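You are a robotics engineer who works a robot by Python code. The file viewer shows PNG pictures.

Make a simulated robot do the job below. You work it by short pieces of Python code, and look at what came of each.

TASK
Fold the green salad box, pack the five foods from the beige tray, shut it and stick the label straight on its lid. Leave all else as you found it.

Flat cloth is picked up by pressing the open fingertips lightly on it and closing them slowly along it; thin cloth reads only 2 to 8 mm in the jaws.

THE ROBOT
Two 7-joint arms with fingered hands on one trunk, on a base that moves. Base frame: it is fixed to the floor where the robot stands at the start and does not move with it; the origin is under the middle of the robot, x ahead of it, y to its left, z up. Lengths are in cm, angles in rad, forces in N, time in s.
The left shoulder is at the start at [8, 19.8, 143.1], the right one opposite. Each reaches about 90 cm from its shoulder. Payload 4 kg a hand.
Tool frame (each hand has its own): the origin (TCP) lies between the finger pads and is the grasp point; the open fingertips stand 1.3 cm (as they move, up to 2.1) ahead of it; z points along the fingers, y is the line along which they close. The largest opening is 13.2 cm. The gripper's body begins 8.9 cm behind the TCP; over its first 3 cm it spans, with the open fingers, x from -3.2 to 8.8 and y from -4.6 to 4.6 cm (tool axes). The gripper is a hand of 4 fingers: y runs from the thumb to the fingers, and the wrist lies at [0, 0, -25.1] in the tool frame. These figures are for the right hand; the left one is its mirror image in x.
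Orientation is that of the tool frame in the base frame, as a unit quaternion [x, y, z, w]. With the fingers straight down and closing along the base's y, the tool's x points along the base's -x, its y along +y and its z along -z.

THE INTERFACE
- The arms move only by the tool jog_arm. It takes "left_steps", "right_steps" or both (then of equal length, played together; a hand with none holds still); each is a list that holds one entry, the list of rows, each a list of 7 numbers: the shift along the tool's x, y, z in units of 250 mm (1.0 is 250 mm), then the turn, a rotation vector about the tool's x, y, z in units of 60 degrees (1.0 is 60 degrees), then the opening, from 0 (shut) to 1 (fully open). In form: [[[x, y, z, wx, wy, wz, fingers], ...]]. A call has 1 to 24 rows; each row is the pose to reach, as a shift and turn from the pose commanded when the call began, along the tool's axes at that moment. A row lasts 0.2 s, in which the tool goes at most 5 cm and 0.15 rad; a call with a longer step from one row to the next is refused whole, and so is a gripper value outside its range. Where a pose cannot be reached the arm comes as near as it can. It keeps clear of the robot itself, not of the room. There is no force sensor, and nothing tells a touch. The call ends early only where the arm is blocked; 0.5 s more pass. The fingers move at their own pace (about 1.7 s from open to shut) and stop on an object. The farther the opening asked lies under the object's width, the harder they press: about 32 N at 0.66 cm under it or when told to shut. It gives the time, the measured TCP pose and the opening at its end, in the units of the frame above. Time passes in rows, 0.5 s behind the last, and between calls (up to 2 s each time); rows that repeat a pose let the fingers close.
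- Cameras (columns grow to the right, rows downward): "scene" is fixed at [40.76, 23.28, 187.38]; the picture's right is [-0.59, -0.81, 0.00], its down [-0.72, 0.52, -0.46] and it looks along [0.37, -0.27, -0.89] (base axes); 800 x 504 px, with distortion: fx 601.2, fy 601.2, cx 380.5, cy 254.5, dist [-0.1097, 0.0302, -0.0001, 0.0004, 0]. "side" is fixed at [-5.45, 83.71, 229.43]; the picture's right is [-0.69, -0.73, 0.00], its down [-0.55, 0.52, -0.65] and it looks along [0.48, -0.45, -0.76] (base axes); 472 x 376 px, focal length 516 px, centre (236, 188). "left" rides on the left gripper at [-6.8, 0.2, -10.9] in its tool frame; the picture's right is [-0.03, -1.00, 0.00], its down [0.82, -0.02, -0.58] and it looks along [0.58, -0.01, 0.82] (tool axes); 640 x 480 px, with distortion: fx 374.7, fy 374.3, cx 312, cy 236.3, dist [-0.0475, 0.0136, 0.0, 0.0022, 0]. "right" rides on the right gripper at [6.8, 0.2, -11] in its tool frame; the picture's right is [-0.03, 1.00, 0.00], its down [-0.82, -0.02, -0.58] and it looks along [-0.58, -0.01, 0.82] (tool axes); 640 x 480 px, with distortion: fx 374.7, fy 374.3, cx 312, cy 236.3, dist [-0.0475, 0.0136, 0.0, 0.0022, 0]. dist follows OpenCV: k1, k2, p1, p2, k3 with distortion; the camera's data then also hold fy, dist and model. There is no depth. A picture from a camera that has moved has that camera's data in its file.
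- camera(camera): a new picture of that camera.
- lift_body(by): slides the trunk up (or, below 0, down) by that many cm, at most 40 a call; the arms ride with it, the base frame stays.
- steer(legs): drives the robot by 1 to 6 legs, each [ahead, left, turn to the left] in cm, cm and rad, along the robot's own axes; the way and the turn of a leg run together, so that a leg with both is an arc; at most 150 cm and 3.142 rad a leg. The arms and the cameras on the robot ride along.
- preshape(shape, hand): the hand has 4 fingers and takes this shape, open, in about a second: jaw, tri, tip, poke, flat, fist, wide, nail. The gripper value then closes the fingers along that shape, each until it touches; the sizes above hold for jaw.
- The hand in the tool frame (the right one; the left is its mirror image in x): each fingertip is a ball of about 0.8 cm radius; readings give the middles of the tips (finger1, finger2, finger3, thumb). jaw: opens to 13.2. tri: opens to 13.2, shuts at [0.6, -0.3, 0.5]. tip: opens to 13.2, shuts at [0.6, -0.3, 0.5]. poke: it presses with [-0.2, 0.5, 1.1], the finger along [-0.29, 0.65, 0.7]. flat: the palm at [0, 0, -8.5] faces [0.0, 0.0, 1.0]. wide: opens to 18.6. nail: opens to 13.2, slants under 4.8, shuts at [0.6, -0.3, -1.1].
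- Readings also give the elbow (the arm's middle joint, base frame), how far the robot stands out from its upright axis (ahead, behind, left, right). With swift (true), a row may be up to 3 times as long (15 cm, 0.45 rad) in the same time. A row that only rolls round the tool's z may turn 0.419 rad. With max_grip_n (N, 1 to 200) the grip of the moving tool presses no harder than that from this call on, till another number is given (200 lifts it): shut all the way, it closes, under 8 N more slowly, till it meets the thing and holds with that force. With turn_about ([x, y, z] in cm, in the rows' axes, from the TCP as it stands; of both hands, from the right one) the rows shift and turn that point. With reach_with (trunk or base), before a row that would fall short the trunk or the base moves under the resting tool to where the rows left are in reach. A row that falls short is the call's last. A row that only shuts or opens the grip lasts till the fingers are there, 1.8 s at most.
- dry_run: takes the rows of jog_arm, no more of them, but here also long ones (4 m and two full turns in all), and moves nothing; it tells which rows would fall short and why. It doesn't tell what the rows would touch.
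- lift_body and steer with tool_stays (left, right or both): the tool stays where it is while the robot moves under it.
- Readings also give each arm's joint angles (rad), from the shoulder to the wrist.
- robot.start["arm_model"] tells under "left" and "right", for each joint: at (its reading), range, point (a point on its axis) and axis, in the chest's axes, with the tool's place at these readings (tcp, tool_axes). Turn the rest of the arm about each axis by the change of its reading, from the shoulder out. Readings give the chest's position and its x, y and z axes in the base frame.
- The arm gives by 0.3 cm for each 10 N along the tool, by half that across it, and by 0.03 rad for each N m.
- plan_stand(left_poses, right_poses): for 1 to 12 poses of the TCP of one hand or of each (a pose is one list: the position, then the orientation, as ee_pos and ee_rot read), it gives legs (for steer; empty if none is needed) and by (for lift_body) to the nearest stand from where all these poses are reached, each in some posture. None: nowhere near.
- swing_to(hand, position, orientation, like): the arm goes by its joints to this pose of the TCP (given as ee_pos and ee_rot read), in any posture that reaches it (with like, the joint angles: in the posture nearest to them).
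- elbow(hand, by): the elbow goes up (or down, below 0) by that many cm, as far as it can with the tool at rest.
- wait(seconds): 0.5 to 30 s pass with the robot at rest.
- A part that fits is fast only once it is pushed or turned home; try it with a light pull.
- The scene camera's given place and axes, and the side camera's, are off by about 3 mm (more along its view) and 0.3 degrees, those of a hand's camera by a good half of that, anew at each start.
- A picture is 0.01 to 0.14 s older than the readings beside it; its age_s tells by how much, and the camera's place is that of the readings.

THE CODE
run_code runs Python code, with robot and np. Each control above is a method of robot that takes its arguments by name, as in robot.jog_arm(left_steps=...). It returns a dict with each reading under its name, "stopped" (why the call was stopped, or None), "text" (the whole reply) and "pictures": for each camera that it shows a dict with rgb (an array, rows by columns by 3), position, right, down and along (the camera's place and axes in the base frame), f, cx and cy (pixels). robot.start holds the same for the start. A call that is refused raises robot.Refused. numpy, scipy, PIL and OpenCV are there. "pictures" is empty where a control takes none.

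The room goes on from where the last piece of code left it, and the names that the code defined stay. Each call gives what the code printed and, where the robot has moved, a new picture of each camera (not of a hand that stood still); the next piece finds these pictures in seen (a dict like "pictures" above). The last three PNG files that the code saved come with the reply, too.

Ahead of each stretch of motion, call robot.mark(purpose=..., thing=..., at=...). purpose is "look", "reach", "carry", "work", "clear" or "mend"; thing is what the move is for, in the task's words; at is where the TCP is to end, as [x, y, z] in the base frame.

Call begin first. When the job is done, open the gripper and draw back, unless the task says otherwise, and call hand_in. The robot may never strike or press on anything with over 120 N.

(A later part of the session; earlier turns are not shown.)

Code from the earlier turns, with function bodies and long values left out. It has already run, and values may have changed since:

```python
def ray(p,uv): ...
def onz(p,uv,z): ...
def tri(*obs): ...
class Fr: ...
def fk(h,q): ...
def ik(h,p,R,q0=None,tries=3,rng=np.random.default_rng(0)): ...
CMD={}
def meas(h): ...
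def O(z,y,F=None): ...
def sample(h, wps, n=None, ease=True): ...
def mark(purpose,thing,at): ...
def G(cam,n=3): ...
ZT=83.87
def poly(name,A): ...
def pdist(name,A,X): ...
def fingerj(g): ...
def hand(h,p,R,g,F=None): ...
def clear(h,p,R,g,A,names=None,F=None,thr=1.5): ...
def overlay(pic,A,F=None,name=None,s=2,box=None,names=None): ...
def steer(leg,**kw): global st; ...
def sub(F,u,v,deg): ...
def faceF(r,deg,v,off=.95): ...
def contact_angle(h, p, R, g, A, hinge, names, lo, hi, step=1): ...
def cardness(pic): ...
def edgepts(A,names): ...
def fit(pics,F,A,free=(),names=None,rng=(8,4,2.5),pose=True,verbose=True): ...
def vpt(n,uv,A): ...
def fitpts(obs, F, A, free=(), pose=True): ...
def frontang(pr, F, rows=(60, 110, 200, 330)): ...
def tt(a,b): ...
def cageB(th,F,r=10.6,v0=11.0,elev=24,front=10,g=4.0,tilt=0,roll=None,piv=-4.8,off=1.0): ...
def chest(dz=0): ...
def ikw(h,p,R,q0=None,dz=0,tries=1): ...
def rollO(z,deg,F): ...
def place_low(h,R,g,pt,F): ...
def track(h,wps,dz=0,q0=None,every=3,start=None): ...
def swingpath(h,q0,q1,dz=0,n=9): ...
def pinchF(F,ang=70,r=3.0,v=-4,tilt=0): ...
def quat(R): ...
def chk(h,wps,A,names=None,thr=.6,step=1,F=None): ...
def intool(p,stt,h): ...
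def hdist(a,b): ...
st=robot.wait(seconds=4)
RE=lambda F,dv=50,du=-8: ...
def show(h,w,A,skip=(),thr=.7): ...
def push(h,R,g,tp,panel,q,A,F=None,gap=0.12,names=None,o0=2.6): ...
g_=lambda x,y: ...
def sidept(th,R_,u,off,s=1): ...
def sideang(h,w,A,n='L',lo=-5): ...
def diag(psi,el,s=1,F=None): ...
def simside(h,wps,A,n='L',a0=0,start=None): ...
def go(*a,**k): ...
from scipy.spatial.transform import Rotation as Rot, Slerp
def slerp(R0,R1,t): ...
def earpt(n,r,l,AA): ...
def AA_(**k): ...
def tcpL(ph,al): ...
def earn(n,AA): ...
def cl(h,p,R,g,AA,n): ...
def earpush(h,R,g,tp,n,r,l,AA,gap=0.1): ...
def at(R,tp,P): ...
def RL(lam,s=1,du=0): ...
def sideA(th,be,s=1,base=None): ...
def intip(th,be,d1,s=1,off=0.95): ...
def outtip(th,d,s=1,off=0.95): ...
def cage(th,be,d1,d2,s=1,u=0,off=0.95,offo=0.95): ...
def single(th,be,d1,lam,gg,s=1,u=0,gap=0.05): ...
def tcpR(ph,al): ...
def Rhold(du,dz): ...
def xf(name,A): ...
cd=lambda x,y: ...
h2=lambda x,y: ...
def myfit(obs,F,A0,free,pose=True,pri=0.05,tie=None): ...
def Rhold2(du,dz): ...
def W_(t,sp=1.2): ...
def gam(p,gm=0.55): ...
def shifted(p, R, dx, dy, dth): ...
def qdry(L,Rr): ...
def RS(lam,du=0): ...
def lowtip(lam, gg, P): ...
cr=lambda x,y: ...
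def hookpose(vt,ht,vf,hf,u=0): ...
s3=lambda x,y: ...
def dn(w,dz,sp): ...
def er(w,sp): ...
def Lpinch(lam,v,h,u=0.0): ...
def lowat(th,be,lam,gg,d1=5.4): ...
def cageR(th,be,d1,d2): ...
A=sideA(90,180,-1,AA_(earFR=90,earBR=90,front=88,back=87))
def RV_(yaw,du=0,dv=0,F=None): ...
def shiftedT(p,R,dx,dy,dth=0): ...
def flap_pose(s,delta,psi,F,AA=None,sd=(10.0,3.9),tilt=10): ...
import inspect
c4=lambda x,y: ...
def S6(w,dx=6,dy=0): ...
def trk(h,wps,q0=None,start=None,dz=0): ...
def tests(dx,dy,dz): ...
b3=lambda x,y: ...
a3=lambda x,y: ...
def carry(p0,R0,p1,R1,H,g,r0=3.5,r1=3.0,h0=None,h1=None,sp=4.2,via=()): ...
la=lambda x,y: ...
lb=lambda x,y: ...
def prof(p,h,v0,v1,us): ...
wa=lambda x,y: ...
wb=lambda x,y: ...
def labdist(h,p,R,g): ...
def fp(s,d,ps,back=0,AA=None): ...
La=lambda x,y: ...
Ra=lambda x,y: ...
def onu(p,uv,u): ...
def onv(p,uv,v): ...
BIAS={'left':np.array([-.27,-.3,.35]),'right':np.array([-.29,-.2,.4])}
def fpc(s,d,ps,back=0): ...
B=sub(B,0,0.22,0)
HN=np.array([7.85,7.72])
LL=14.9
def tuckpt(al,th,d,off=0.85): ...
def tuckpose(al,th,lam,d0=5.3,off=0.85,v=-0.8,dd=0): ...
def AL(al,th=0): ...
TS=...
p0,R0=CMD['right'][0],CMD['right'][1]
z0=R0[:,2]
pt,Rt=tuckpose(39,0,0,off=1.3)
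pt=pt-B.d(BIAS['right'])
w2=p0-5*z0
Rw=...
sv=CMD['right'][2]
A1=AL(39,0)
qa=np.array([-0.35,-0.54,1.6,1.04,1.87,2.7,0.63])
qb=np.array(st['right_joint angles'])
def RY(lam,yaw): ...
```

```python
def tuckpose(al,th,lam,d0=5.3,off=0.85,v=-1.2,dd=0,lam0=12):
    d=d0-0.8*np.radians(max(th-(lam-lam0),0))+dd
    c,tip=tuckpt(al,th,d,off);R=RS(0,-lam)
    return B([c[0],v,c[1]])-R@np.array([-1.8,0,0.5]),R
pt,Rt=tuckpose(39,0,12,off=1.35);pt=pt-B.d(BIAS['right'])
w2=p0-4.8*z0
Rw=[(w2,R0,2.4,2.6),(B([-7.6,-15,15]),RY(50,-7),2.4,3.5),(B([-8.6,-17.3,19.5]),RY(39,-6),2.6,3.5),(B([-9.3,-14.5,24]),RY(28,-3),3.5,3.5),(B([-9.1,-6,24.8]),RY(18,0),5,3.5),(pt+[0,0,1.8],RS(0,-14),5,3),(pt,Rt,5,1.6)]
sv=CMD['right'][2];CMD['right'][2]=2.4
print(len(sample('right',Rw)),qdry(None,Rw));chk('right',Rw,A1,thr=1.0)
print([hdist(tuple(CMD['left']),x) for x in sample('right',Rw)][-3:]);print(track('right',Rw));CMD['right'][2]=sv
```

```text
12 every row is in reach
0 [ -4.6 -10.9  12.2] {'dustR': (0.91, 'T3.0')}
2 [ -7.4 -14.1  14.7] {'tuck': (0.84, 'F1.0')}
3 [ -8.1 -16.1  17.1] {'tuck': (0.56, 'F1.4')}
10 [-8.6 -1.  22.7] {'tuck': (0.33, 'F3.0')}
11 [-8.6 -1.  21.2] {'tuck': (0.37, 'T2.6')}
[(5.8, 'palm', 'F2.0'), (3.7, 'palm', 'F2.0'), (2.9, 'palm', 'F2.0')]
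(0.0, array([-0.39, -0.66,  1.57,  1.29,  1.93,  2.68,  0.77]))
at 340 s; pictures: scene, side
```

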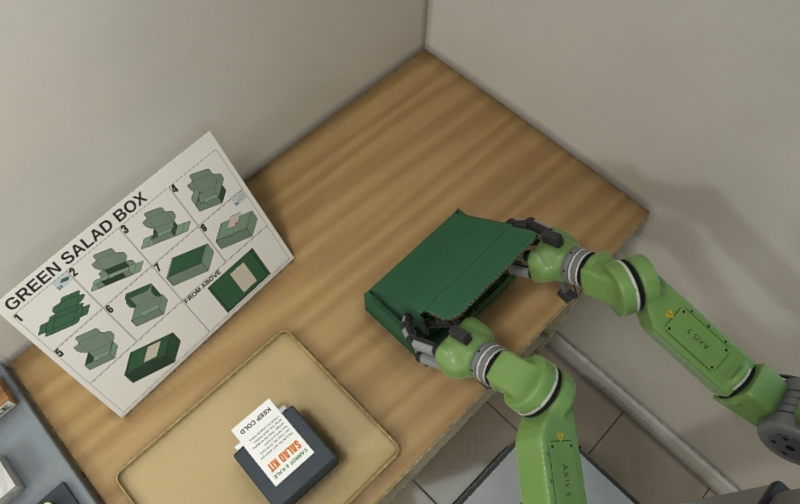

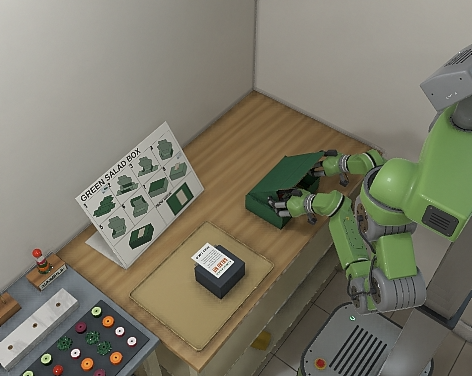

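```python
pt=pt+B.d([-.15,0,0])
Rw=[(w2,R0,2.4,2.6),(B([-7.6,-15.6,14.4]),RY(50,-7),2.4,3.2),(B([-8.6,-18.2,19]),RY(39,-6),2.6,3.5),(B([-9.6,-15,24.2]),RY(28,-3),3.5,3.5),(B([-9.8,-6,25]),RY(18,0),5,3.5),(pt+B.d([-.7,0,1.9]),RS(0,-14),5,3),(pt,Rt,5,1.6)]
sv=CMD['right'][2];CMD['right'][2]=2.4
r=qdry(None,Rw);print(len(sample('right',Rw)),r);chk('right',Rw,A1,thr=1.0);CMD['right'][2]=sv
if r.startswith('every'):
    mark('reach','tuck flap of the lid',pt)
    go(None,[(None,None,2.4,-1)],rep=False)
    go(None,Rw)
    pR=G('right');overlay(pR,A1,B,'/tmp/b.png',1.5,names=['lid','tuck','back','front'])
```

```text
13 every row is in reach
0 [ -4.6 -10.9  12.2] {'dustR': (0.91, 'T3.0')}
3 [ -7.9 -16.3  15.6] {'tuck': (0.77, 'F1.0')}
11 [-9.2 -1.  22.6] {'tuck': (0.94, 'F3.0')}
12 [-8.7 -1.  21.2] {'tuck': (0.35, 'T3.0')}
STOPPED clock: 344.6
left_ee_pos: [65.72, -1.34, 95.34]
left_ee_rot: [0.871, 0.086, 0.482, -0.034]
left_gripper_width: 0.11
left_shape: jaw
left_fingertips: [[-1.78, 0.6, 0.37], [1.77, 0.54, 0.4], [1.85, -0.68, 0.46], [-1.9, -0.52, 0.45]]
left_joint angles: [-0.716, -0.853, 1.038, 1.51, -0.443, -1.159, -0.288]
left_elbow: [18.8, 12.05, 108.31]
right_ee_pos: [64.75, -29.72, 101.29]
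right_ee_rot: [-0.032, 0.926, 0.011, 0.376]
right_gripper_width: 3.06
right_shape: jaw
right_fingertips: [[1.83, 2.35, 0.43], [-1.8, 2.29, 0.46], [-1.76, -2.24, 0.57], [1.73, -2.29, 0.48]]
right_joint angles: [0.145, -0.789, 0.684, 2.225, 2.71, 1.614, 1.021]
right_elbow: [19.02, -30.56, 106.78]
right joints allow a turn about the tool's z of: [1.92, -0.698]
trunk travel left (down, up): [-76.4, 7.6]
robot x, y, heading: [18.32, -12.17, 0.136]
stands out: [50.6, 27.5, 36.5, 29.7]
chest position: [18.81, -12.06, 135.37]
chest axes: [[0.9905, 0.1372, -0.0004], [-0.1372, 0.9905, 0.0001], [0.0004, 0.0, 1.0]]
stopped in row 6 (right hand): the arm was blocked; the commanded pose is now the measured one
left tcp [-2.95 10.72 11.47] err [-0.43 -0.14  0.49] rot [ 0.6  0.2 -0.3] w 0.11 q [-0.72 -0.85  1.04  1.51 -0.44 -1.16 -0.29]
   tips [[-3.57, 10.06, 9.78], [-1.66, 10.24, 12.77], [-1.59, 11.46, 12.77], [-3.59, 11.18, 9.61]]
right tcp [ -8.45 -17.14  17.42] err [  0.27 -16.14  -3.78] rot [ -1.7 -32.2  -5.1] w 3.06 q [ 0.14 -0.79  0.68  2.22  2.71  1.61  1.02]
   tips [[-9.24, -14.71, 15.83], [-6.64, -15.01, 18.34], [-7.01, -19.52, 18.25], [-9.57, -19.34, 15.88]]
clock 344.6 stopped stopped in row 6 (right hand): the arm was blocked; the commanded pose is now the measured one trunk [-76.4, 7.6]
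at 345 s; pictures: scene, right, side, b.png
```

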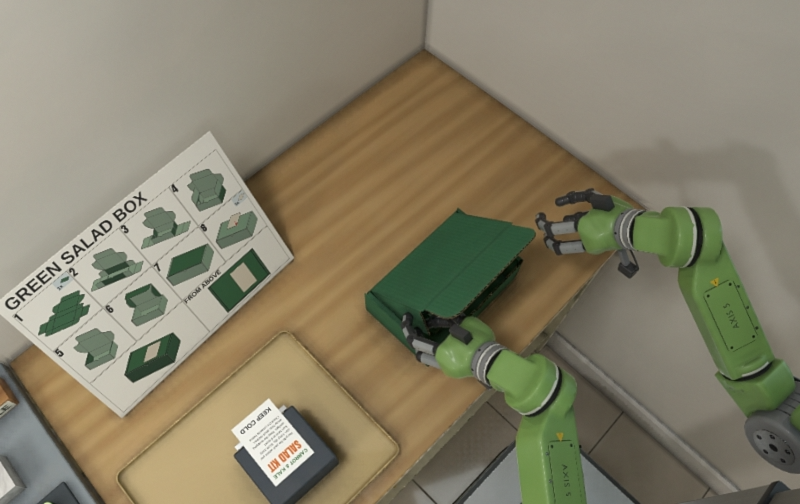

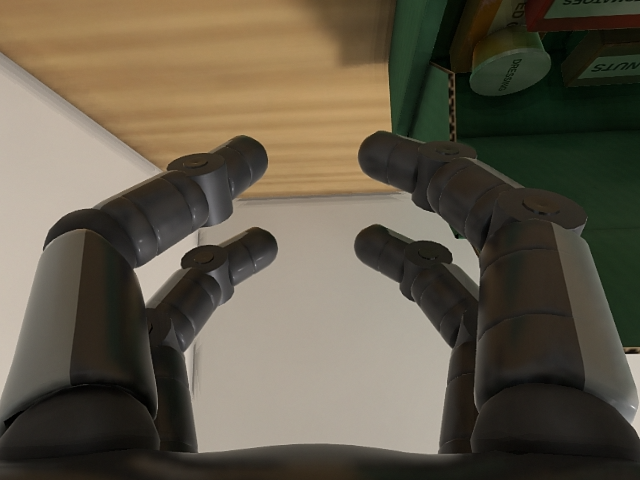

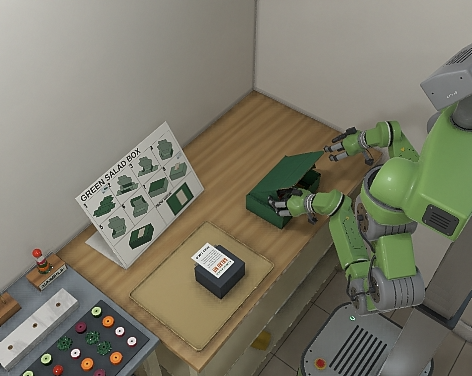

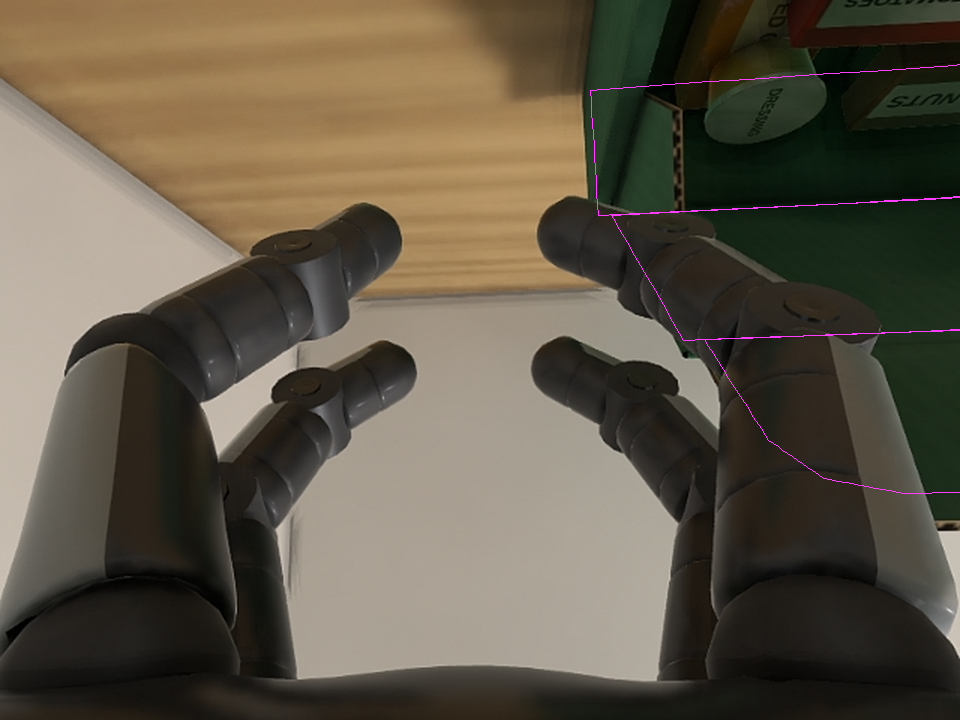

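```python
pS=G('scene');pD=G('side');pL=G('left')
r=fit([pS,pD],B,A1,free=('lid','tuck'),names=['base','front','back','lid','tuck','outL','outR'])
X,e=tri((pR,(457,238)),(pR,(457,238))) if False else (None,None)
print(onv(pR,(457,238),-11.1).round(2), np.round(vpt('lid',(29.95,11.1),A1),2))
A1=AL(41,0)
pt,Rt=tuckpose(41,0,13,off=1.6);pt=pt-B.d(BIAS['right'])+B.d([-.15,0,0])
Rw=[(B([-8.9,-18,20]),RY(38,-5),3,2.0),(B([-9.3,-15.5,24.6]),RY(29,-3),3.5,2.0),(B([-9.4,-6,25.6]),RY(19,0),5,2.4),(pt+B.d([-.7,0,1.7]),RS(0,-15),5,2.4),(pt,Rt,5,1.6)]
r=qdry(None,Rw);print(len(sample('right',Rw)),r);chk('right',Rw,A1,thr=1.0)
q=np.array(st['right_joint angles'])
for p,R,g in sample('right',Rw):
    e,q=ikw('right',p,R,q);print(round(e,2),q.round(2))
```

```text
fit [-0.19 -0.12  0.11 52.44 -5.4 ] n [203, 238] med 0.123
[ -3.92 -11.1   17.56] [-3.77 11.1  16.97]
12 every row is in reach
10 [-8.7 -1.  23.3] {'tuck': (0.83, 'F3.0')}
11 [-8.1 -1.  21.9] {'tuck': (0.34, 'F2.6')}
0.0 [ 0.19 -0.78  0.83  2.17  2.64  1.85  0.89]
0.0 [ 0.18 -0.79  0.98  2.1   2.53  2.04  0.8 ]
0.0 [ 0.14 -0.81  1.13  2.02  2.42  2.2   0.72]
0.0 [ 0.1  -0.84  1.29  1.91  2.3   2.35  0.65]
0.0 [ 0.02 -0.86  1.39  1.84  2.21  2.43  0.64]
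0.0 [-0.07 -0.87  1.47  1.76  2.13  2.49  0.65]
0.0 [-0.15 -0.87  1.55  1.67  2.05  2.56  0.66]
0.0 [-0.23 -0.87  1.62  1.56  1.99  2.61  0.66]
0.0 [-0.3  -0.81  1.63  1.49  1.92  2.68  0.66]
0.0 [-0.36 -0.75  1.62  1.41  1.89  2.7   0.71]
0.0 [-0.4  -0.69  1.6   1.35  1.89  2.7   0.74]
0.0 [-0.38 -0.64  1.55  1.31  1.91  2.69  0.74]
at 345 s; pictures: scene, side
```

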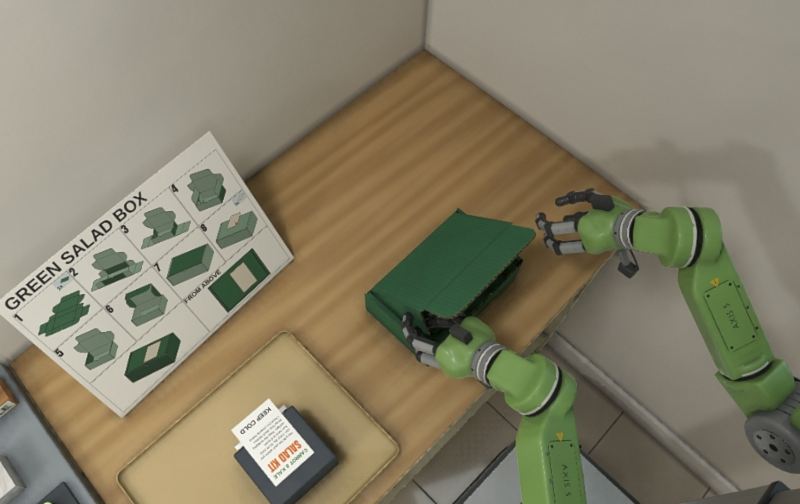

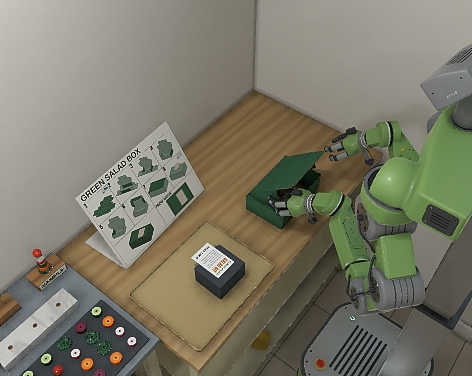

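```python
mark('reach','tuck flap of the lid',pt)
go(None,Rw[:-1])
pR=G('right');overlay(pR,A1,B,'/tmp/b.png',1.5,names=['lid','tuck','back','front'])
```

```text
STOPPED clock: 345.5
left_ee_pos: [65.73, -1.46, 95.34]
left_ee_rot: [0.873, 0.085, 0.479, -0.035]
left_gripper_width: 0.11
left_shape: jaw
left_fingertips: [[-1.78, 0.6, 0.37], [1.77, 0.54, 0.4], [1.85, -0.68, 0.46], [-1.9, -0.52, 0.45]]
left_joint angles: [-0.714, -0.88, 1.086, 1.489, -0.436, -1.162, -0.293]
left_elbow: [18.78, 11.75, 108.9]
right_ee_pos: [64.74, -29.76, 101.27]
right_ee_rot: [-0.032, 0.926, 0.01, 0.376]
right_gripper_width: 3.65
right_shape: jaw
right_fingertips: [[1.79, 2.66, 0.5], [-1.86, 2.61, 0.49], [-1.82, -2.67, 0.48], [1.79, -2.66, 0.49]]
right_joint angles: [0.145, -0.764, 0.656, 2.248, 2.698, 1.641, 1.012]
right_elbow: [19.74, -30.68, 105.86]
right joints allow a turn about the tool's z of: [1.92, -0.524]
trunk travel left (down, up): [-76.3, 7.7]
robot x, y, heading: [18.32, -12.17, 0.136]
stands out: [50.7, 27.5, 36.6, 29.9]
chest position: [18.79, -12.38, 135.01]
chest axes: [[0.9905, 0.1372, -0.0004], [-0.1372, 0.9905, 0.0001], [0.0004, -0.0001, 1.0]]
stopped in row 1 (right hand): the arm was blocked (arm near the robot's body); the commanded pose is now the measured one
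left tcp [-2.96 10.6  11.47] err [-0.01 -0.12  0.  ] rot [ 0.2  0.4 -0.1] w 0.11 q [-0.71 -0.88  1.09  1.49 -0.44 -1.16 -0.29]
   tips [[-3.59, 9.95, 9.78], [-1.66, 10.11, 12.76], [-1.59, 11.33, 12.77], [-3.61, 11.07, 9.62]]
right tcp [ -8.47 -17.18  17.4 ] err [  0.3  -16.18  -6.16] rot [ -1.7 -29.2  -5.2] w 3.65 q [ 0.14 -0.76  0.66  2.25  2.7   1.64  1.01]
   tips [[-9.15, -14.45, 15.78], [-6.56, -14.73, 18.33], [-7.09, -19.98, 18.34], [-9.66, -19.75, 15.82]]
clock 345.5 stopped stopped in row 1 (right hand): the arm was blocked (arm near the robot's body); the commanded pose is now the measured one trunk [-76.3, 7.7]
at 346 s; pictures: scene, right, side, b.png
```

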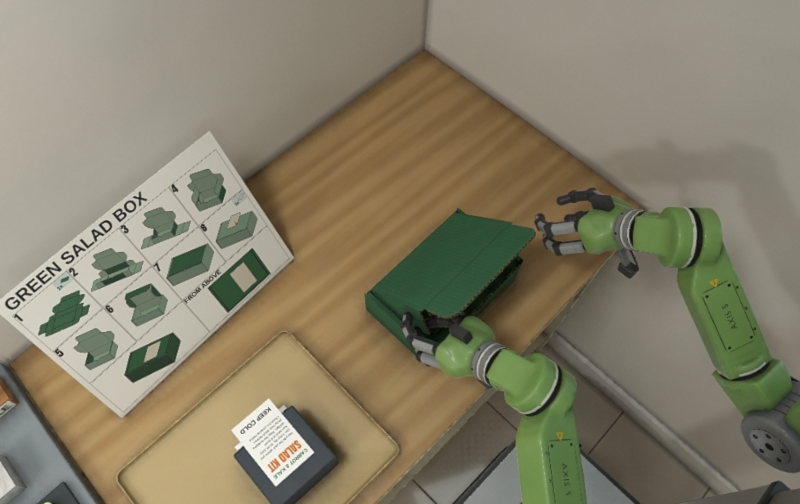

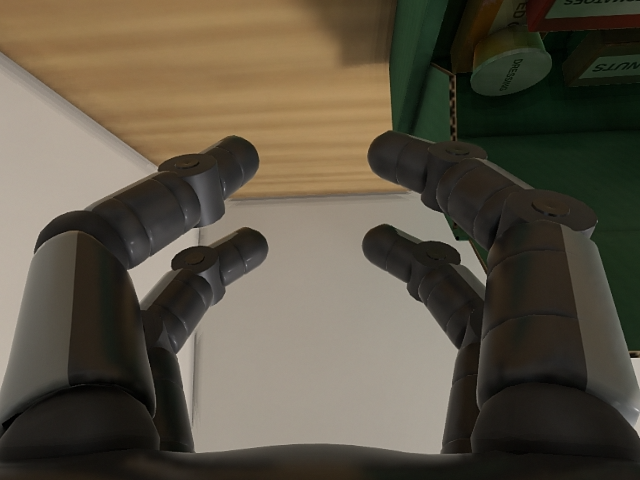

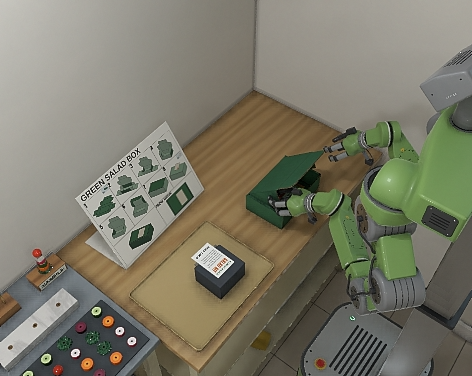

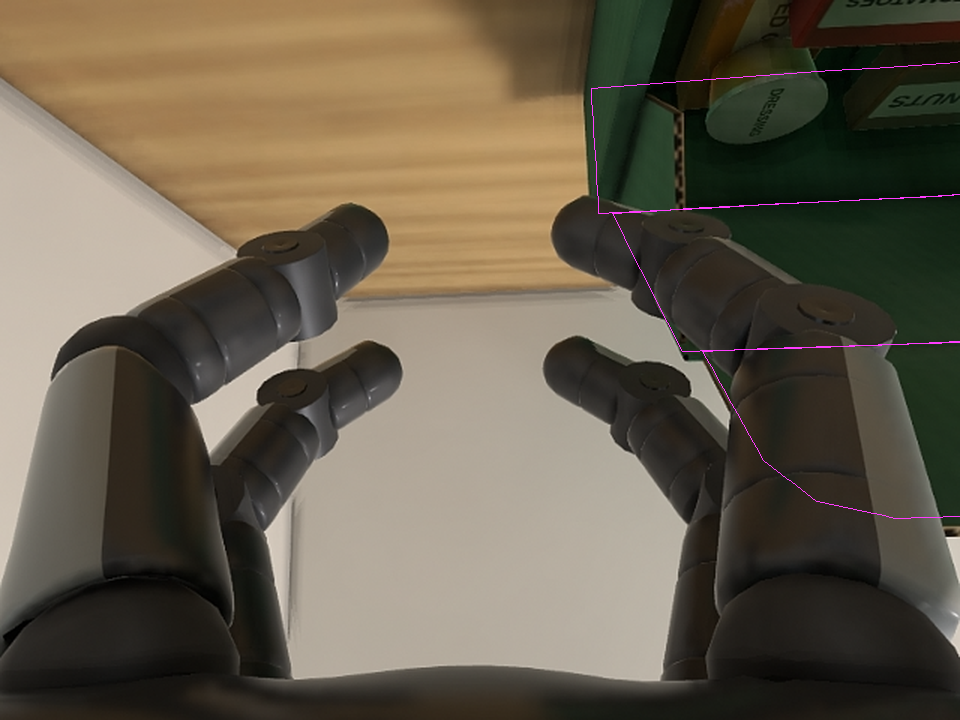

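```python
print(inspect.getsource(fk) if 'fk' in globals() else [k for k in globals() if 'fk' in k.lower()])
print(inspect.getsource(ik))
c,Rc=chest();print(B.inv(c+Rc@np.array([7.85,-19.72,0])))
p,R=meas('right');print(B.inv(p-25.1*R[:,2]))
```

```text
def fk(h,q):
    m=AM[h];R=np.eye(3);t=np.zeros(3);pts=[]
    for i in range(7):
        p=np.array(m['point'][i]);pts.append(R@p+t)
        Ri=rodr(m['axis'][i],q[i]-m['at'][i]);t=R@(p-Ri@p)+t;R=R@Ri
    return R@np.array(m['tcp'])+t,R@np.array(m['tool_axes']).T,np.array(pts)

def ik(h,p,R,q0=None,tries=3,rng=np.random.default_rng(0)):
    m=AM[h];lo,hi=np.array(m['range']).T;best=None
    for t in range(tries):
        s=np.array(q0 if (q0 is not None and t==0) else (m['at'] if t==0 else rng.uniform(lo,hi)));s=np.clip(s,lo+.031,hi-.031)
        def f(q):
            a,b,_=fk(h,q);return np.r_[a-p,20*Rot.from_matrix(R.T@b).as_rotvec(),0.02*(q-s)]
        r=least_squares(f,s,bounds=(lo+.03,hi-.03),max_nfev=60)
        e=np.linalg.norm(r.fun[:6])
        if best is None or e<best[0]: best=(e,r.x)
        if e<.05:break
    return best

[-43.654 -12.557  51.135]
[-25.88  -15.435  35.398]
at 346 s; pictures: none, as the robot has not moved
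```

```python
def RW(lam,side):
    z=np.array([np.sin(np.radians(lam))*np.cos(np.radians(side)),-np.sin(np.radians(side)),-np.cos(np.radians(lam))*np.cos(np.radians(side))])
    return O(z,[0,1,0],B)
print(np.round(B.R.T@RW(40,0),2),np.round(B.R.T@RS(0,-40),2),np.round(B.R.T@CMD['right'][1],2))
Rw=[(B([-8.5,-17.9,19.2]),RW(41,10),3.2,2.0),(B([-8.6,-18,22.2]),RW(34,14),3.2,2.0),(B([-9.0,-15.5,25.6]),RW(28,12),3.5,2.0),(B([-9.4,-7,26]),RW(19,4),5,2.4),(pt+B.d([-.7,0,1.7]),RS(0,-15),5,2.4)]
r=qdry(None,Rw);print(len(sample('right',Rw)),r);chk('right',Rw,A1,thr=1.3)
q=np.array(st['right_joint angles']);print(fk('right',q)[2][2:4].round(1).tolist())
for p,R,g in sample('right',Rw):
    e,q=ikw('right',p,R,q);print(round(e,2),q.round(2),fk('right',q)[2][2:4].round(1).tolist())
```

```text
[[-0.77 -0.    0.64]
 [-0.    1.   -0.  ]
 [-0.64  0.   -0.77]] [[-0.77 -0.    0.64]
 [-0.    1.   -0.  ]
 [-0.64  0.   -0.77]] [[-0.71  0.09  0.69]
 [ 0.06  1.   -0.07]
 [-0.7  -0.01 -0.72]]
12 every row is in reach
11 [-8.8 -1.  23.6] {'tuck': (1.03, 'F3.0')}
[[-3.6, -18.0, -12.1], [-1.9, -18.3, -29.2]]
0.0 [ 0.05 -0.76  0.76  2.21  2.48  1.78  0.99] [[-3.7, -19.2, -12.2], [-0.1, -19.3, -29.0]]
0.0 [-0.01 -0.76  0.92  2.12  2.29  1.98  0.9 ] [[-3.8, -19.9, -12.1], [2.4, -19.8, -28.2]]
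0.0 [-0.06 -0.78  1.1   2.01  2.12  2.16  0.8 ] [[-3.9, -20.4, -11.9], [4.7, -19.9, -26.7]]
0.0 [-0.09 -0.81  1.24  1.93  2.03  2.3   0.72] [[-4.2, -20.8, -11.6], [6.0, -19.9, -25.3]]
0.0 [-0.12 -0.84  1.39  1.83  1.95  2.42  0.65] [[-4.6, -21.2, -11.2], [7.2, -19.8, -23.6]]
0.0 [-0.16 -0.86  1.48  1.75  1.9   2.5   0.63] [[-4.7, -21.8, -11.0], [7.9, -19.7, -22.5]]
0.0 [-0.21 -0.86  1.55  1.66  1.87  2.57  0.62] [[-4.6, -22.4, -10.9], [8.6, -19.6, -21.5]]
0.0 [-0.26 -0.86  1.62  1.58  1.84  2.64  0.61] [[-4.5, -22.9, -10.9], [9.3, -19.4, -20.6]]
0.0 [-0.29 -0.8   1.63  1.52  1.74  2.79  0.52] [[-3.6, -23.2, -11.7], [10.6, -18.9, -20.4]]
0.0 [-0.34 -0.75  1.61  1.47  1.74  2.81  0.55] [[-3.0, -23.5, -12.3], [11.3, -18.5, -20.5]]
0.0 [-0.37 -0.7   1.58  1.43  1.75  2.83  0.59] [[-2.2, -23.7, -12.9], [12.1, -18.1, -20.7]]
0.0 [-0.41 -0.64  1.55  1.39  1.76  2.83  0.63] [[-1.3, -23.7, -13.5], [12.9, -17.5, -20.9]]
at 346 s; pictures: scene, side
```

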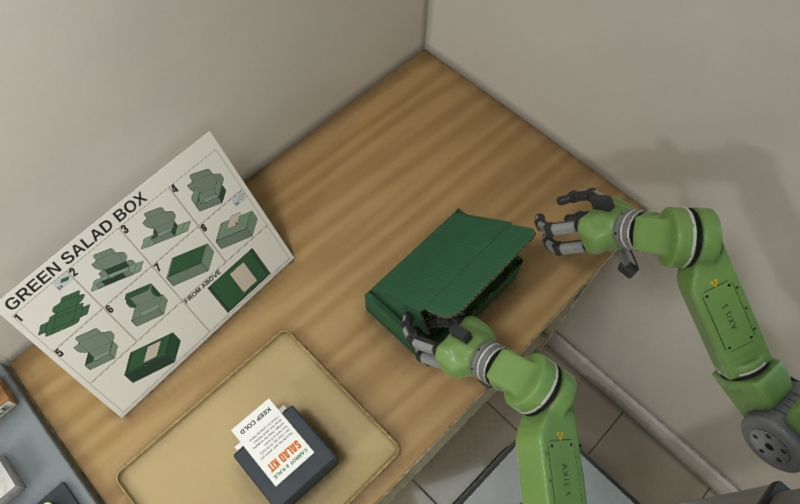

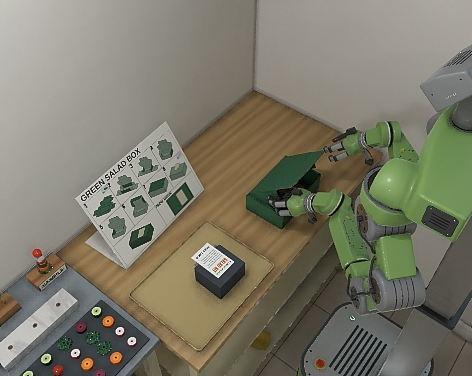

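```python
mark('reach','tuck flap of the lid',pt)
go(None,Rw)
pR=G('right');overlay(pR,A1,B,'/tmp/b.png',1.5,names=['lid','tuck','back','front'])
```

```text
left tcp [-2.96 10.61 11.45] err [ 0.    0.01 -0.02] rot [-0.  -0.1 -0. ] w 0.16 q [-0.71 -0.88  1.08  1.49 -0.44 -1.16 -0.29]
   tips [[-3.59, 9.96, 9.76], [-1.66, 10.12, 12.74], [-1.59, 11.34, 12.75], [-3.71, 11.14, 9.72]]
right tcp [-8.62 -0.86 23.5 ] err [ 0.15  0.14 -0.06] rot [-0.2  0.  -0.1] w 4.96 q [-0.42 -0.65  1.56  1.39  1.78  2.81  0.65]
   tips [[-10.2, 2.45, 22.49], [-6.7, 2.48, 23.5], [-6.78, -4.12, 23.49], [-10.23, -4.16, 22.54]]
clock 348.5 stopped None trunk [-76.3, 7.7]
at 349 s; pictures: scene, right, side, b.png
```

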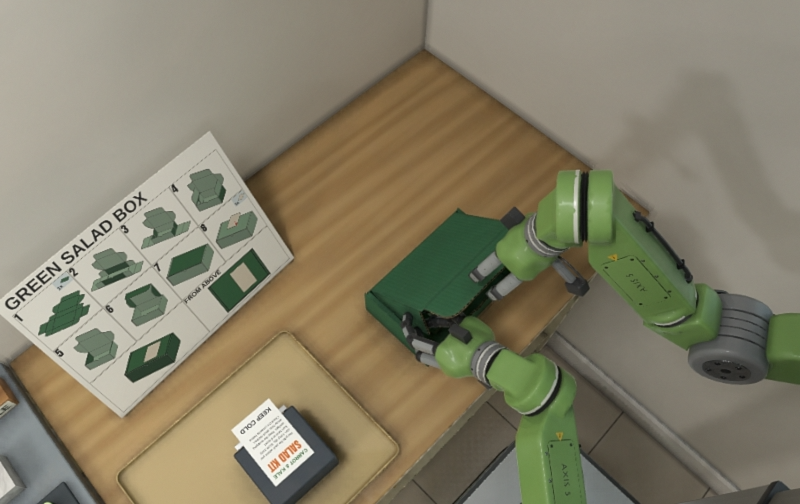

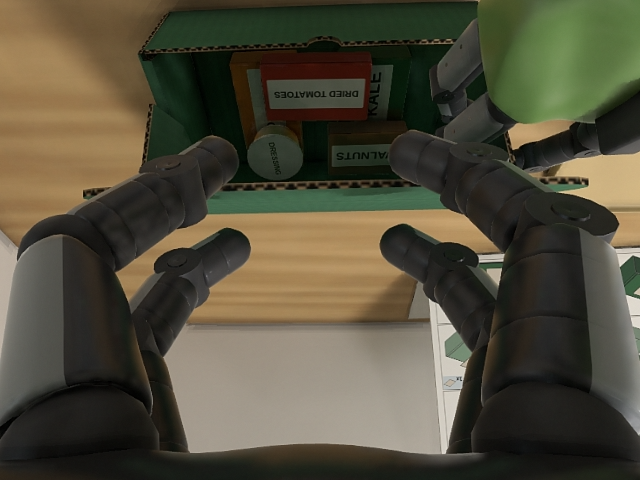

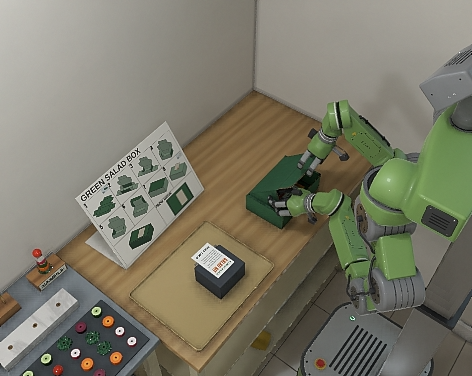

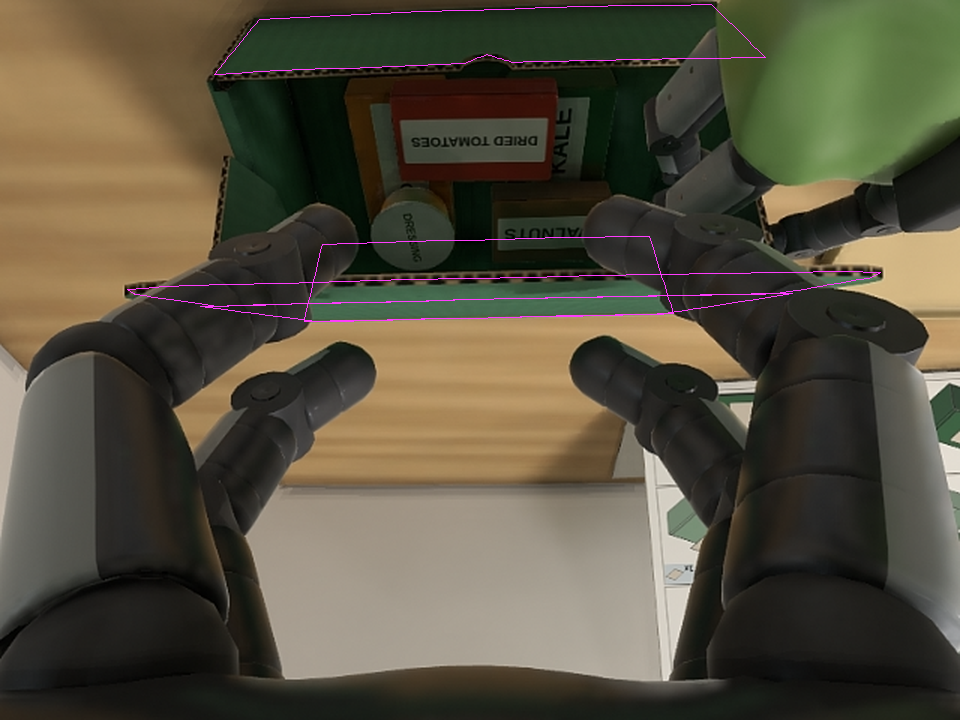

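```python
print([B.inv(onz(pR,q,ZT+7.65))[:2].round(2).tolist() for q in [(250,45),(250,50),(400,40),(400,45),(141,53)]], B.inv(onz(pR,(170,12),ZT+.1)).round(2))
BIAS={'left':np.zeros(3),'right':np.zeros(3)}
pt,Rt=tuckpose(41,0,14,off=1.05,lam0=14,v=-1.0)
print(B.inv(pt),clear('right',pt,Rt,5,A1))
p0,R0=CMD['left'][0],CMD['left'][1];z0=R0[:,2]
def RWL(lam,side):
    z=np.array([np.sin(np.radians(lam))*np.cos(np.radians(side)),-np.sin(np.radians(side)),-np.cos(np.radians(lam))*np.cos(np.radians(side))])
    return O(z,[0,-1,0],B)
pb=B([10.7,0.7,5.2]);Rb=RWL(-2,27)
Lw=[(p0-4.6*z0,R0,2.4,2.4),(B([-7,15.8,14.2]),RWL(52,5),2.4,3.0),(B([-4.5,18.5,15]),RWL(42,10),2.6,3.2),(B([3,18,15]),RWL(24,17),3.2,3.6),(B([10.5,11,12.5]),RWL(5,24),4.5,3.6),(B([11.8,3,7]),Rb,5,3.2),(B([11.5,1,5.5]),Rb,5,2.5),(pb,Rb,5,1.2)]
sv=CMD['left'][2];CMD['left'][2]=2.4
r=qdry(Lw,None);print(len(sample('left',Lw)),r);chk('left',Lw,A1,thr=1.2)
print([hdist(x,(pt,Rt,5))[0] for x in sample('left',Lw)])
q=np.array(st['left_joint angles'])
for p,R,g in sample('left',Lw):
    e,q=ikw('left',p,R,q);print(round(e,2),q.round(2),fk('left',q)[2][2:4].round(1).tolist())
CMD['left'][2]=sv
```

```text
[[-7.87, -4.74], [-7.55, -4.79], [-7.9, 4.85], [-7.58, 4.9], [-7.66, -11.99]] [ -7.55 -11.99   0.1 ]
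[-8.574 -1.    21.815] {'tuck': (0.27, 'T3.0')}
16 every row is in reach
0 [-4.9 10.6 12.7] {'dustL': (0.65, 'T3.0')}
2 [-6.9 13.4 14.1] {'dustL': (0.96, 'F3.0')}
11 [10.9  8.4 10.7] {'back': (0.99, 'T3.0'), 'lid': (0.99, 'T3.0'), 'dustL': (1.03, 'T3.0')}
12 [11.3  5.9  9. ] {'back': (0.77, 'T2.4'), 'lid': (0.77, 'T2.4'), 'dustL': (1.06, 'T2.0')}
13 [11.7  3.4  7.3] {'back': (1.07, 'T1.6'), 'lid': (1.07, 'T1.6')}
14 [11.6  1.4  5.8] {'back': (0.86, 'T1.0'), 'lid': (0.86, 'T1.0')}
15 [10.7  0.7  5.2] {'back': (0.02, 'T1.0'), 'lid': (0.08, 'T0.8')}
[2.7, 2.8, 5.2, 7.7, 9.5, 10.3, 10.8, 11.7, 11.9, 12.6, 12.8, 11.7, 11.2, 11.1, 10.7, 10.0]
0.0 [-0.77 -0.94  1.1   1.55 -0.44 -1.23 -0.24] [[-1.9, 29.2, -9.9], [2.7, 24.8, -25.9]]
0.0 [-0.83 -1.    1.12  1.61 -0.44 -1.3  -0.18] [[-1.6, 30.2, -9.1], [2.1, 26.1, -25.3]]
0.0 [-0.67 -1.1   1.13  1.71 -0.3  -1.16 -0.43] [[-3.9, 29.1, -7.5], [-0.7, 26.6, -24.2]]
0.0 [-0.46 -1.12  1.09  1.81 -0.03 -1.12 -0.76] [[-5.7, 26.4, -7.3], [-2.9, 25.1, -24.2]]
0.0 [-0.23 -1.08  1.19  1.75  0.33 -1.28 -1.02] [[-6.6, 23.2, -7.9], [-1.2, 21.9, -24.2]]
0.0 [-0.12 -0.96  1.31  1.57  0.56 -1.5  -1.05] [[-5.8, 21.4, -9.7], [3.4, 20.3, -24.2]]
0.0 [-0.06 -0.77  1.39  1.33  0.73 -1.69 -1.01] [[-3.8, 20.5, -12.1], [8.9, 19.7, -23.6]]
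0.0 [-0.03 -0.54  1.42  1.08  0.86 -1.85 -0.95] [[-0.8, 20.0, -14.4], [14.4, 19.6, -22.4]]
0.0 [-0.06 -0.31  1.36  0.85  0.93 -1.92 -0.87] [[2.7, 20.1, -16.0], [19.1, 19.2, -21.2]]
0.0 [-0.08 -0.06  1.25  0.65  1.   -1.95 -0.81] [[6.9, 19.9, -16.7], [23.8, 18.6, -19.7]]
0.0 [-0.09  0.22  1.06  0.46  1.05 -1.96 -0.79] [[11.5, 19.4, -16.4], [28.5, 17.9, -17.7]]
0.0 [-0.13  0.31  0.95  0.41  1.03 -1.9  -0.8 ] [[13.0, 19.1, -16.0], [29.9, 16.9, -17.6]]
0.0 [-0.17  0.42  0.82  0.36  1.02 -1.83 -0.81] [[14.7, 18.6, -15.3], [31.5, 15.8, -17.2]]
0.0 [-0.2   0.56  0.65  0.31  1.01 -1.75 -0.84] [[16.7, 18.0, -14.2], [33.3, 14.7, -16.6]]
0.0 [-0.23  0.62  0.56  0.29  0.98 -1.68 -0.86] [[17.4, 17.5, -13.6], [33.8, 13.6, -16.7]]
0.0 [-0.25  0.58  0.59  0.31  0.98 -1.67 -0.85] [[16.7, 17.5, -14.0], [33.1, 13.4, -17.3]]
at 349 s; pictures: scene, side
```

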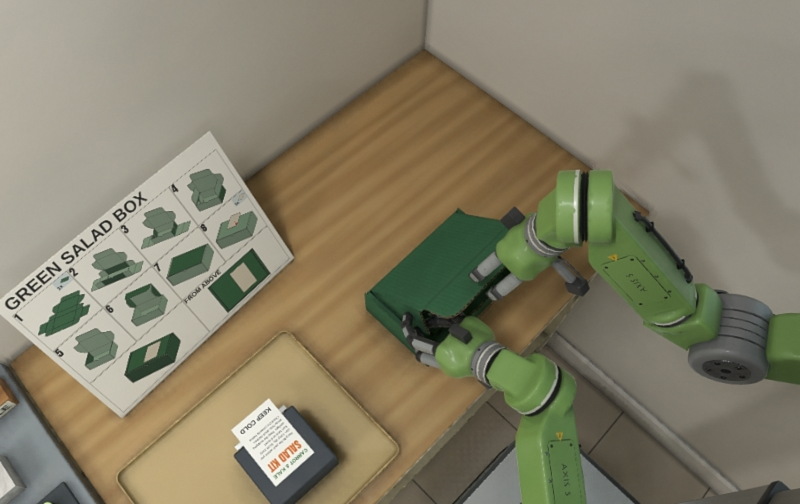

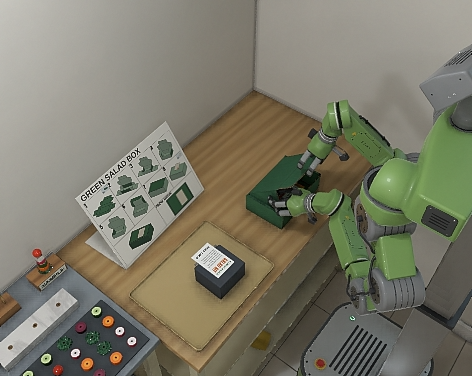

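```python
def forkclear(p,R,g,AA):
    X,r_,lab=hand('left',p,R,g);d=np.minimum(pdist('back',AA,X)[0],pdist('lid',AA,X)[0])-r_;lab=np.array([l[0] for l in lab])
    return {k:round(float(d[lab==k].min()),2) for k in 'FTc'}
def yawB(R,a): return B.R@Rot.from_euler('z',a,degrees=True).as_matrix()@B.R.T@R
for a in(-5,-3,0,3,5): print(a,forkclear(B([11.1,.7,5.2]),yawB(RWL(-2,27),a),5,A1))
```

```text
-5 {'F': 0.33, 'T': 0.91, 'c': 2.55}
-3 {'F': 0.44, 'T': 0.75, 'c': 2.42}
0 {'F': 0.61, 'T': 0.42, 'c': 2.23}
3 {'F': 0.79, 'T': 0.09, 'c': 2.06}
5 {'F': 0.91, 'T': -0.12, 'c': 1.96}
at 349 s; pictures: none, as the robot has not moved
```

```python
pb=B([11.05,0.7,5.2]);Rb=yawB(RWL(-2,27),-1)
Lw=[(p0-4.6*z0,R0,2.4,2.4),(B([-7,16,14.2]),RWL(51,2),2.4,3.0),(B([-4.3,18.6,15]),RWL(41,6),2.6,3.0),(B([3,18,15]),RWL(24,14),3.2,3.4),(B([11.2,11,12.7]),RWL(5,23),4.5,3.5),(B([12.4,3.3,7.4]),Rb,5,3.2),(B([11.9,1,5.5]),Rb,5,2.5),(pb,Rb,5,1.0)]
sv=CMD['left'][2];CMD['left'][2]=2.4
r=qdry(Lw,None);print(len(sample('left',Lw)),r);chk('left',Lw,A1,thr=0.9);CMD['left'][2]=sv
if r.startswith('every'):
    mark('reach','tuck flap of the lid',pt)
    go(None,[(pt+B.d([-.15,0,.6]),Rt,5,-1),(pt,Rt,5,-1)],rep=False)
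    mark('reach','back wall of the salad box',pb)
    go([(None,None,2.4,-1)],None,rep=False)
    go(Lw,None)
    pR=G('right');pL=G('left');overlay(pR,A1,B,'/tmp/b.png',1.5,names=['lid','tuck','back','front']);overlay(pL,A1,B,'/tmp/a.png',1.5,names=['lid','back'])
```

```text
16 every row is in reach
0 [-5.  10.6 12.7] {'dustL': (0.66, 'T3.0')}
15 [11.   0.7  5.2] {'back': (0.48, 'T1.0'), 'lid': (0.5, 'F2.4')}
left tcp [11.19  0.56  5.29] err [ 0.14 -0.14  0.09] rot [-0.  -0.5  0.1] w 4.87 q [-0.25  0.61  0.63  0.2   0.96 -1.62 -0.91]
   tips [[9.36, -2.62, 6.39], [12.98, -2.6, 6.28], [13.04, 3.12, 3.28], [9.43, 3.38, 3.38]]
right tcp [-8.54 -0.98 21.8 ] err [ 0.04  0.02 -0.01] rot [ 0.1 -0.1  0. ] w 4.93 q [-0.4  -0.63  1.48  1.42  1.82  2.79  0.67]
   tips [[-10.14, 2.33, 20.83], [-6.63, 2.37, 21.78], [-6.69, -4.23, 21.74], [-10.15, -4.28, 20.85]]
clock 355.0 stopped None trunk [-76.3, 7.7]
at 355 s; pictures: scene, right, left, side, b.png, a.png
```

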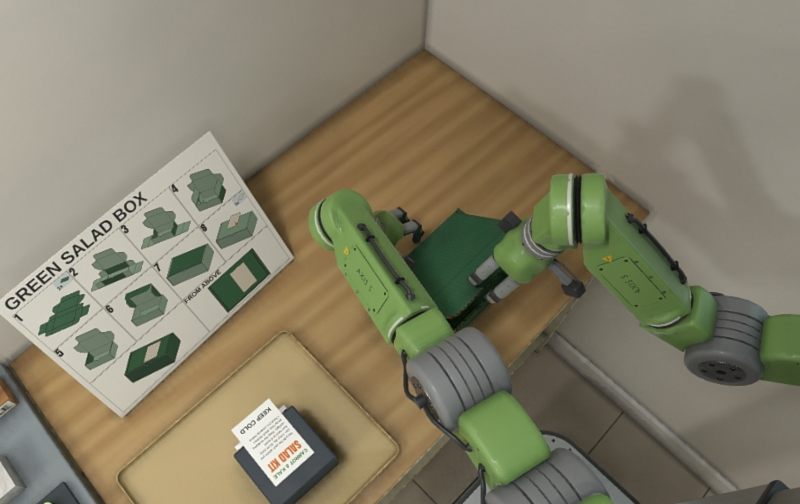

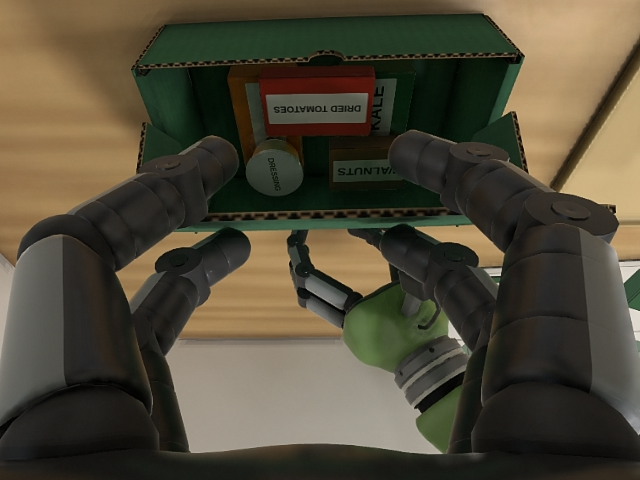

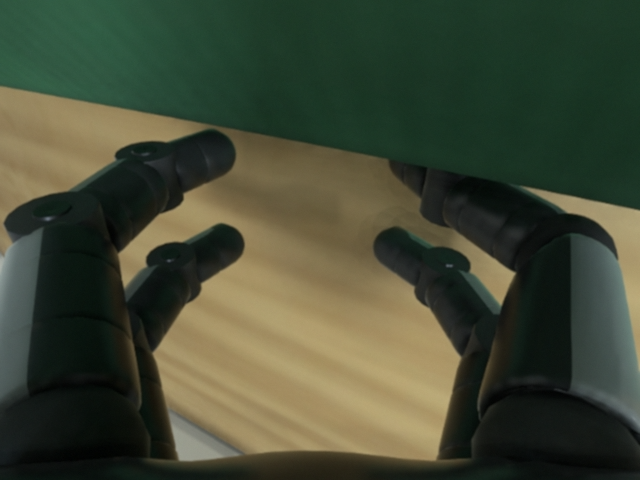

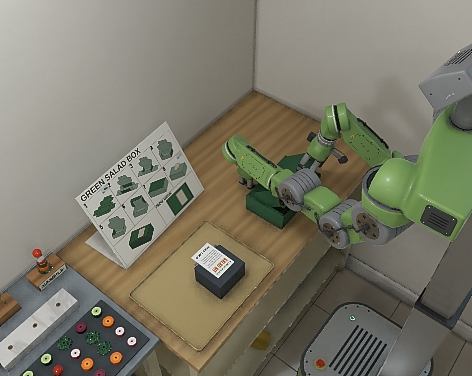

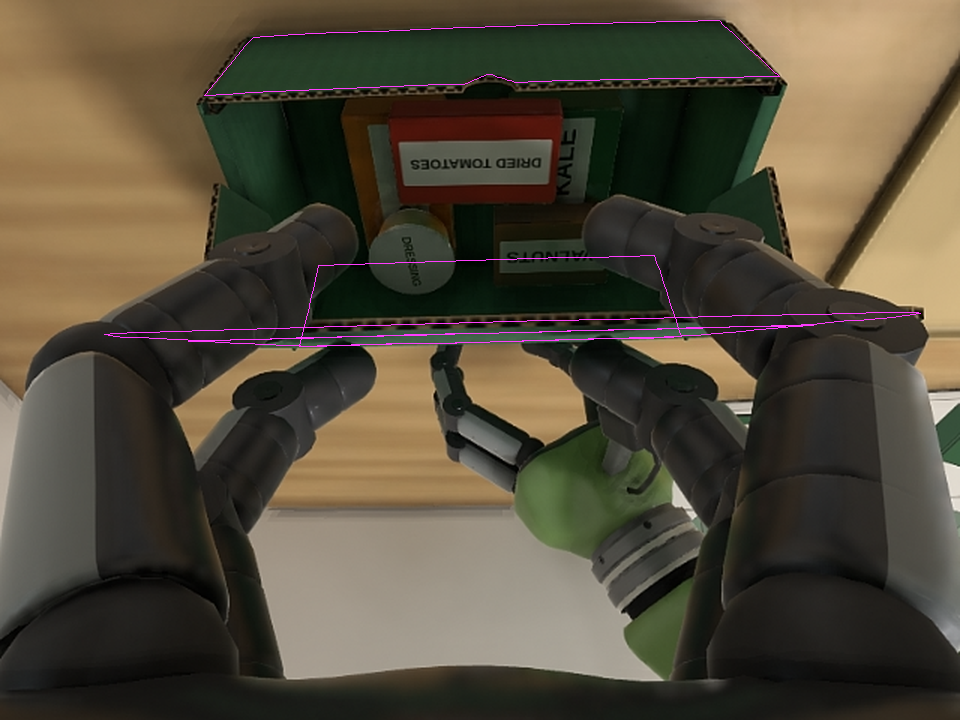

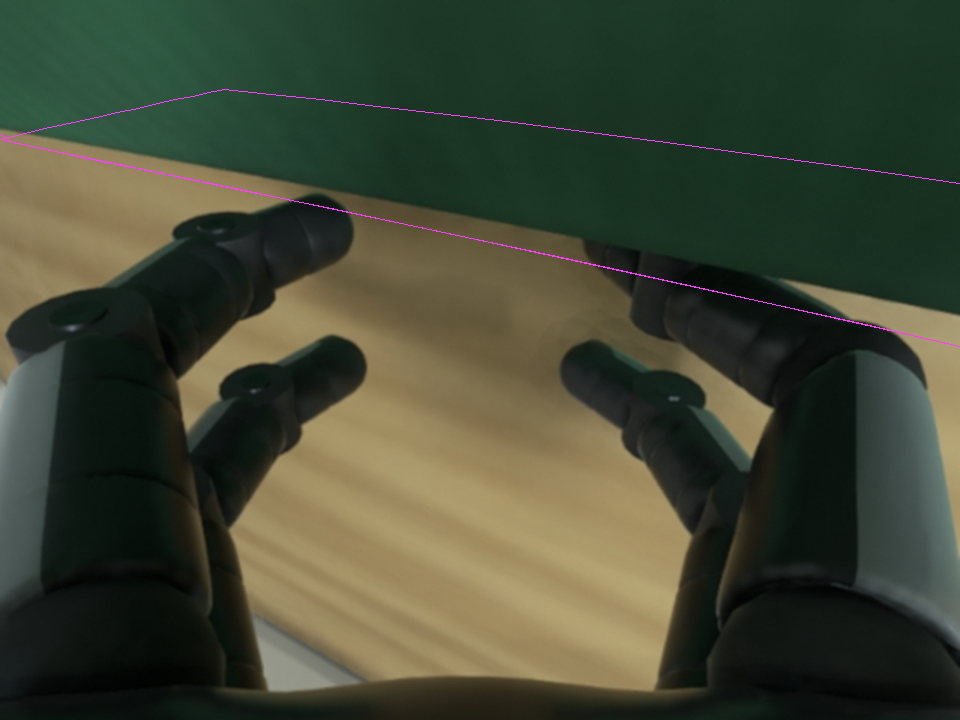

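```python
for hh in(7.7,7.95): print(hh,[B.inv(onz(pL,q,ZT+hh))[:2].round(2).tolist() for q in [(20,89.5),(230,128),(390,157),(630,208)]])
print([B.inv(onz(pR,q,ZT+7.65))[:2].round(2).tolist() for q in [(250,59),(250,64),(400,54.5),(400,59.5)]], B.inv(onz(pR,(165,24),ZT+.1)).round(2),B.inv(onz(pR,(484,13),ZT+.1)).round(2))
print('tuck edge',[(B.inv(np.array(pR['position']))+(B.R.T@ray(pR,(315,214)))*t).round(2) for t in(11.5,12,12.5,13)])
TS=[(41,0,14),(40.5,8,14),(40,17,15),(39.5,26,16),(39,36,17),(38.3,46,18),(37.6,56,19),(37,66,21),(36.3,76,23),(35.5,86,25),(34.5,96,27),(33,104,28),(31,107,29)]
Rw=[]
for al,th,lam in TS:
    dd=-0.35*min(th/17,1)
    p,R=tuckpose(al,th,lam,off=0.8,lam0=14,v=-1.0,dd=dd,d0=5.35);Rw.append((p,R,5,-1))
    print(al,th,B.inv(p).round(2),tuckpt(al,th,0)[1].round(2),clear('right',p,R,5,AL(al,th),thr=.6),hdist(tuple(CMD['left']),(p,R,5))[0])
print(qdry(None,Rw))
```

```text
7.7 [[7.49, -9.86], [7.44, -0.63], [7.38, 3.49], [7.41, 7.73]]
7.95 [[7.39, -9.34], [7.34, -0.43], [7.29, 3.55], [7.32, 7.65]]
[[-7.84, -4.64], [-7.53, -4.69], [-7.82, 4.56], [-7.51, 4.6]] [ -7.56 -12.04   0.1 ] [-7.55 12.2   0.1 ]
tuck edge [array([-9.6 , -0.82, 22.82]), array([-9.24, -0.82, 22.47]), array([-8.89, -0.82, 22.12]), array([-8.53, -0.83, 21.77])]
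41 0 [-8.78 -1.   21.66] [-8.6  22.02] {'tuck': (0.02, 'F3.0')} 10.5
40.5 8 [-9.2  -1.   20.85] [-9.3 21.1] {'tuck': (0.03, 'F3.0')} 10.5
40 17 [-9.52 -1.   19.92] [-9.92 19.99] {'tuck': (0.03, 'F3.0')} 10.5
39.5 26 [-9.86 -1.   19.05] [-10.36  18.81] {'tuck': (0.03, 'F3.0')} 10.6
39 36 [-10.09  -1.    18.09] [-10.62  17.46] {'tuck': (0.03, 'F3.0')} 10.6
38.3 46 [-10.19  -1.    17.08] [-10.68  16.03] {'tuck': (0.02, 'T3.0')} 10.6
37.6 56 [-10.14  -1.    16.1 ] [-10.5   14.63] {'tuck': (0.01, 'F3.0')} 10.5
37 66 [-9.95 -1.   15.18] [-10.08  13.34] {'tuck': (-0.01, 'T3.0')} 10.4
36.3 76 [-9.65 -1.   14.32] [-9.47 12.13] {'tuck': (-0.03, 'F3.0')} 10.2
35.5 86 [-9.25 -1.   13.52] [-8.67 11.05] {'tuck': (-0.05, 'F3.0')} 9.9
34.5 96 [-8.8  -1.   12.79] [-7.72 10.1 ] {'tuck': (-0.07, 'F3.0')} 9.6
33 104 [-8.45 -1.   12.15] [-6.89  9.31] {'tuck': (-0.1, 'T3.0')} 9.4
31 107 [-8.41 -1.   11.55] [-6.59  8.7 ] {'tuck': (-0.11, 'T3.0')} 9.6
every row is in reach
at 355 s; pictures: scene, side
```

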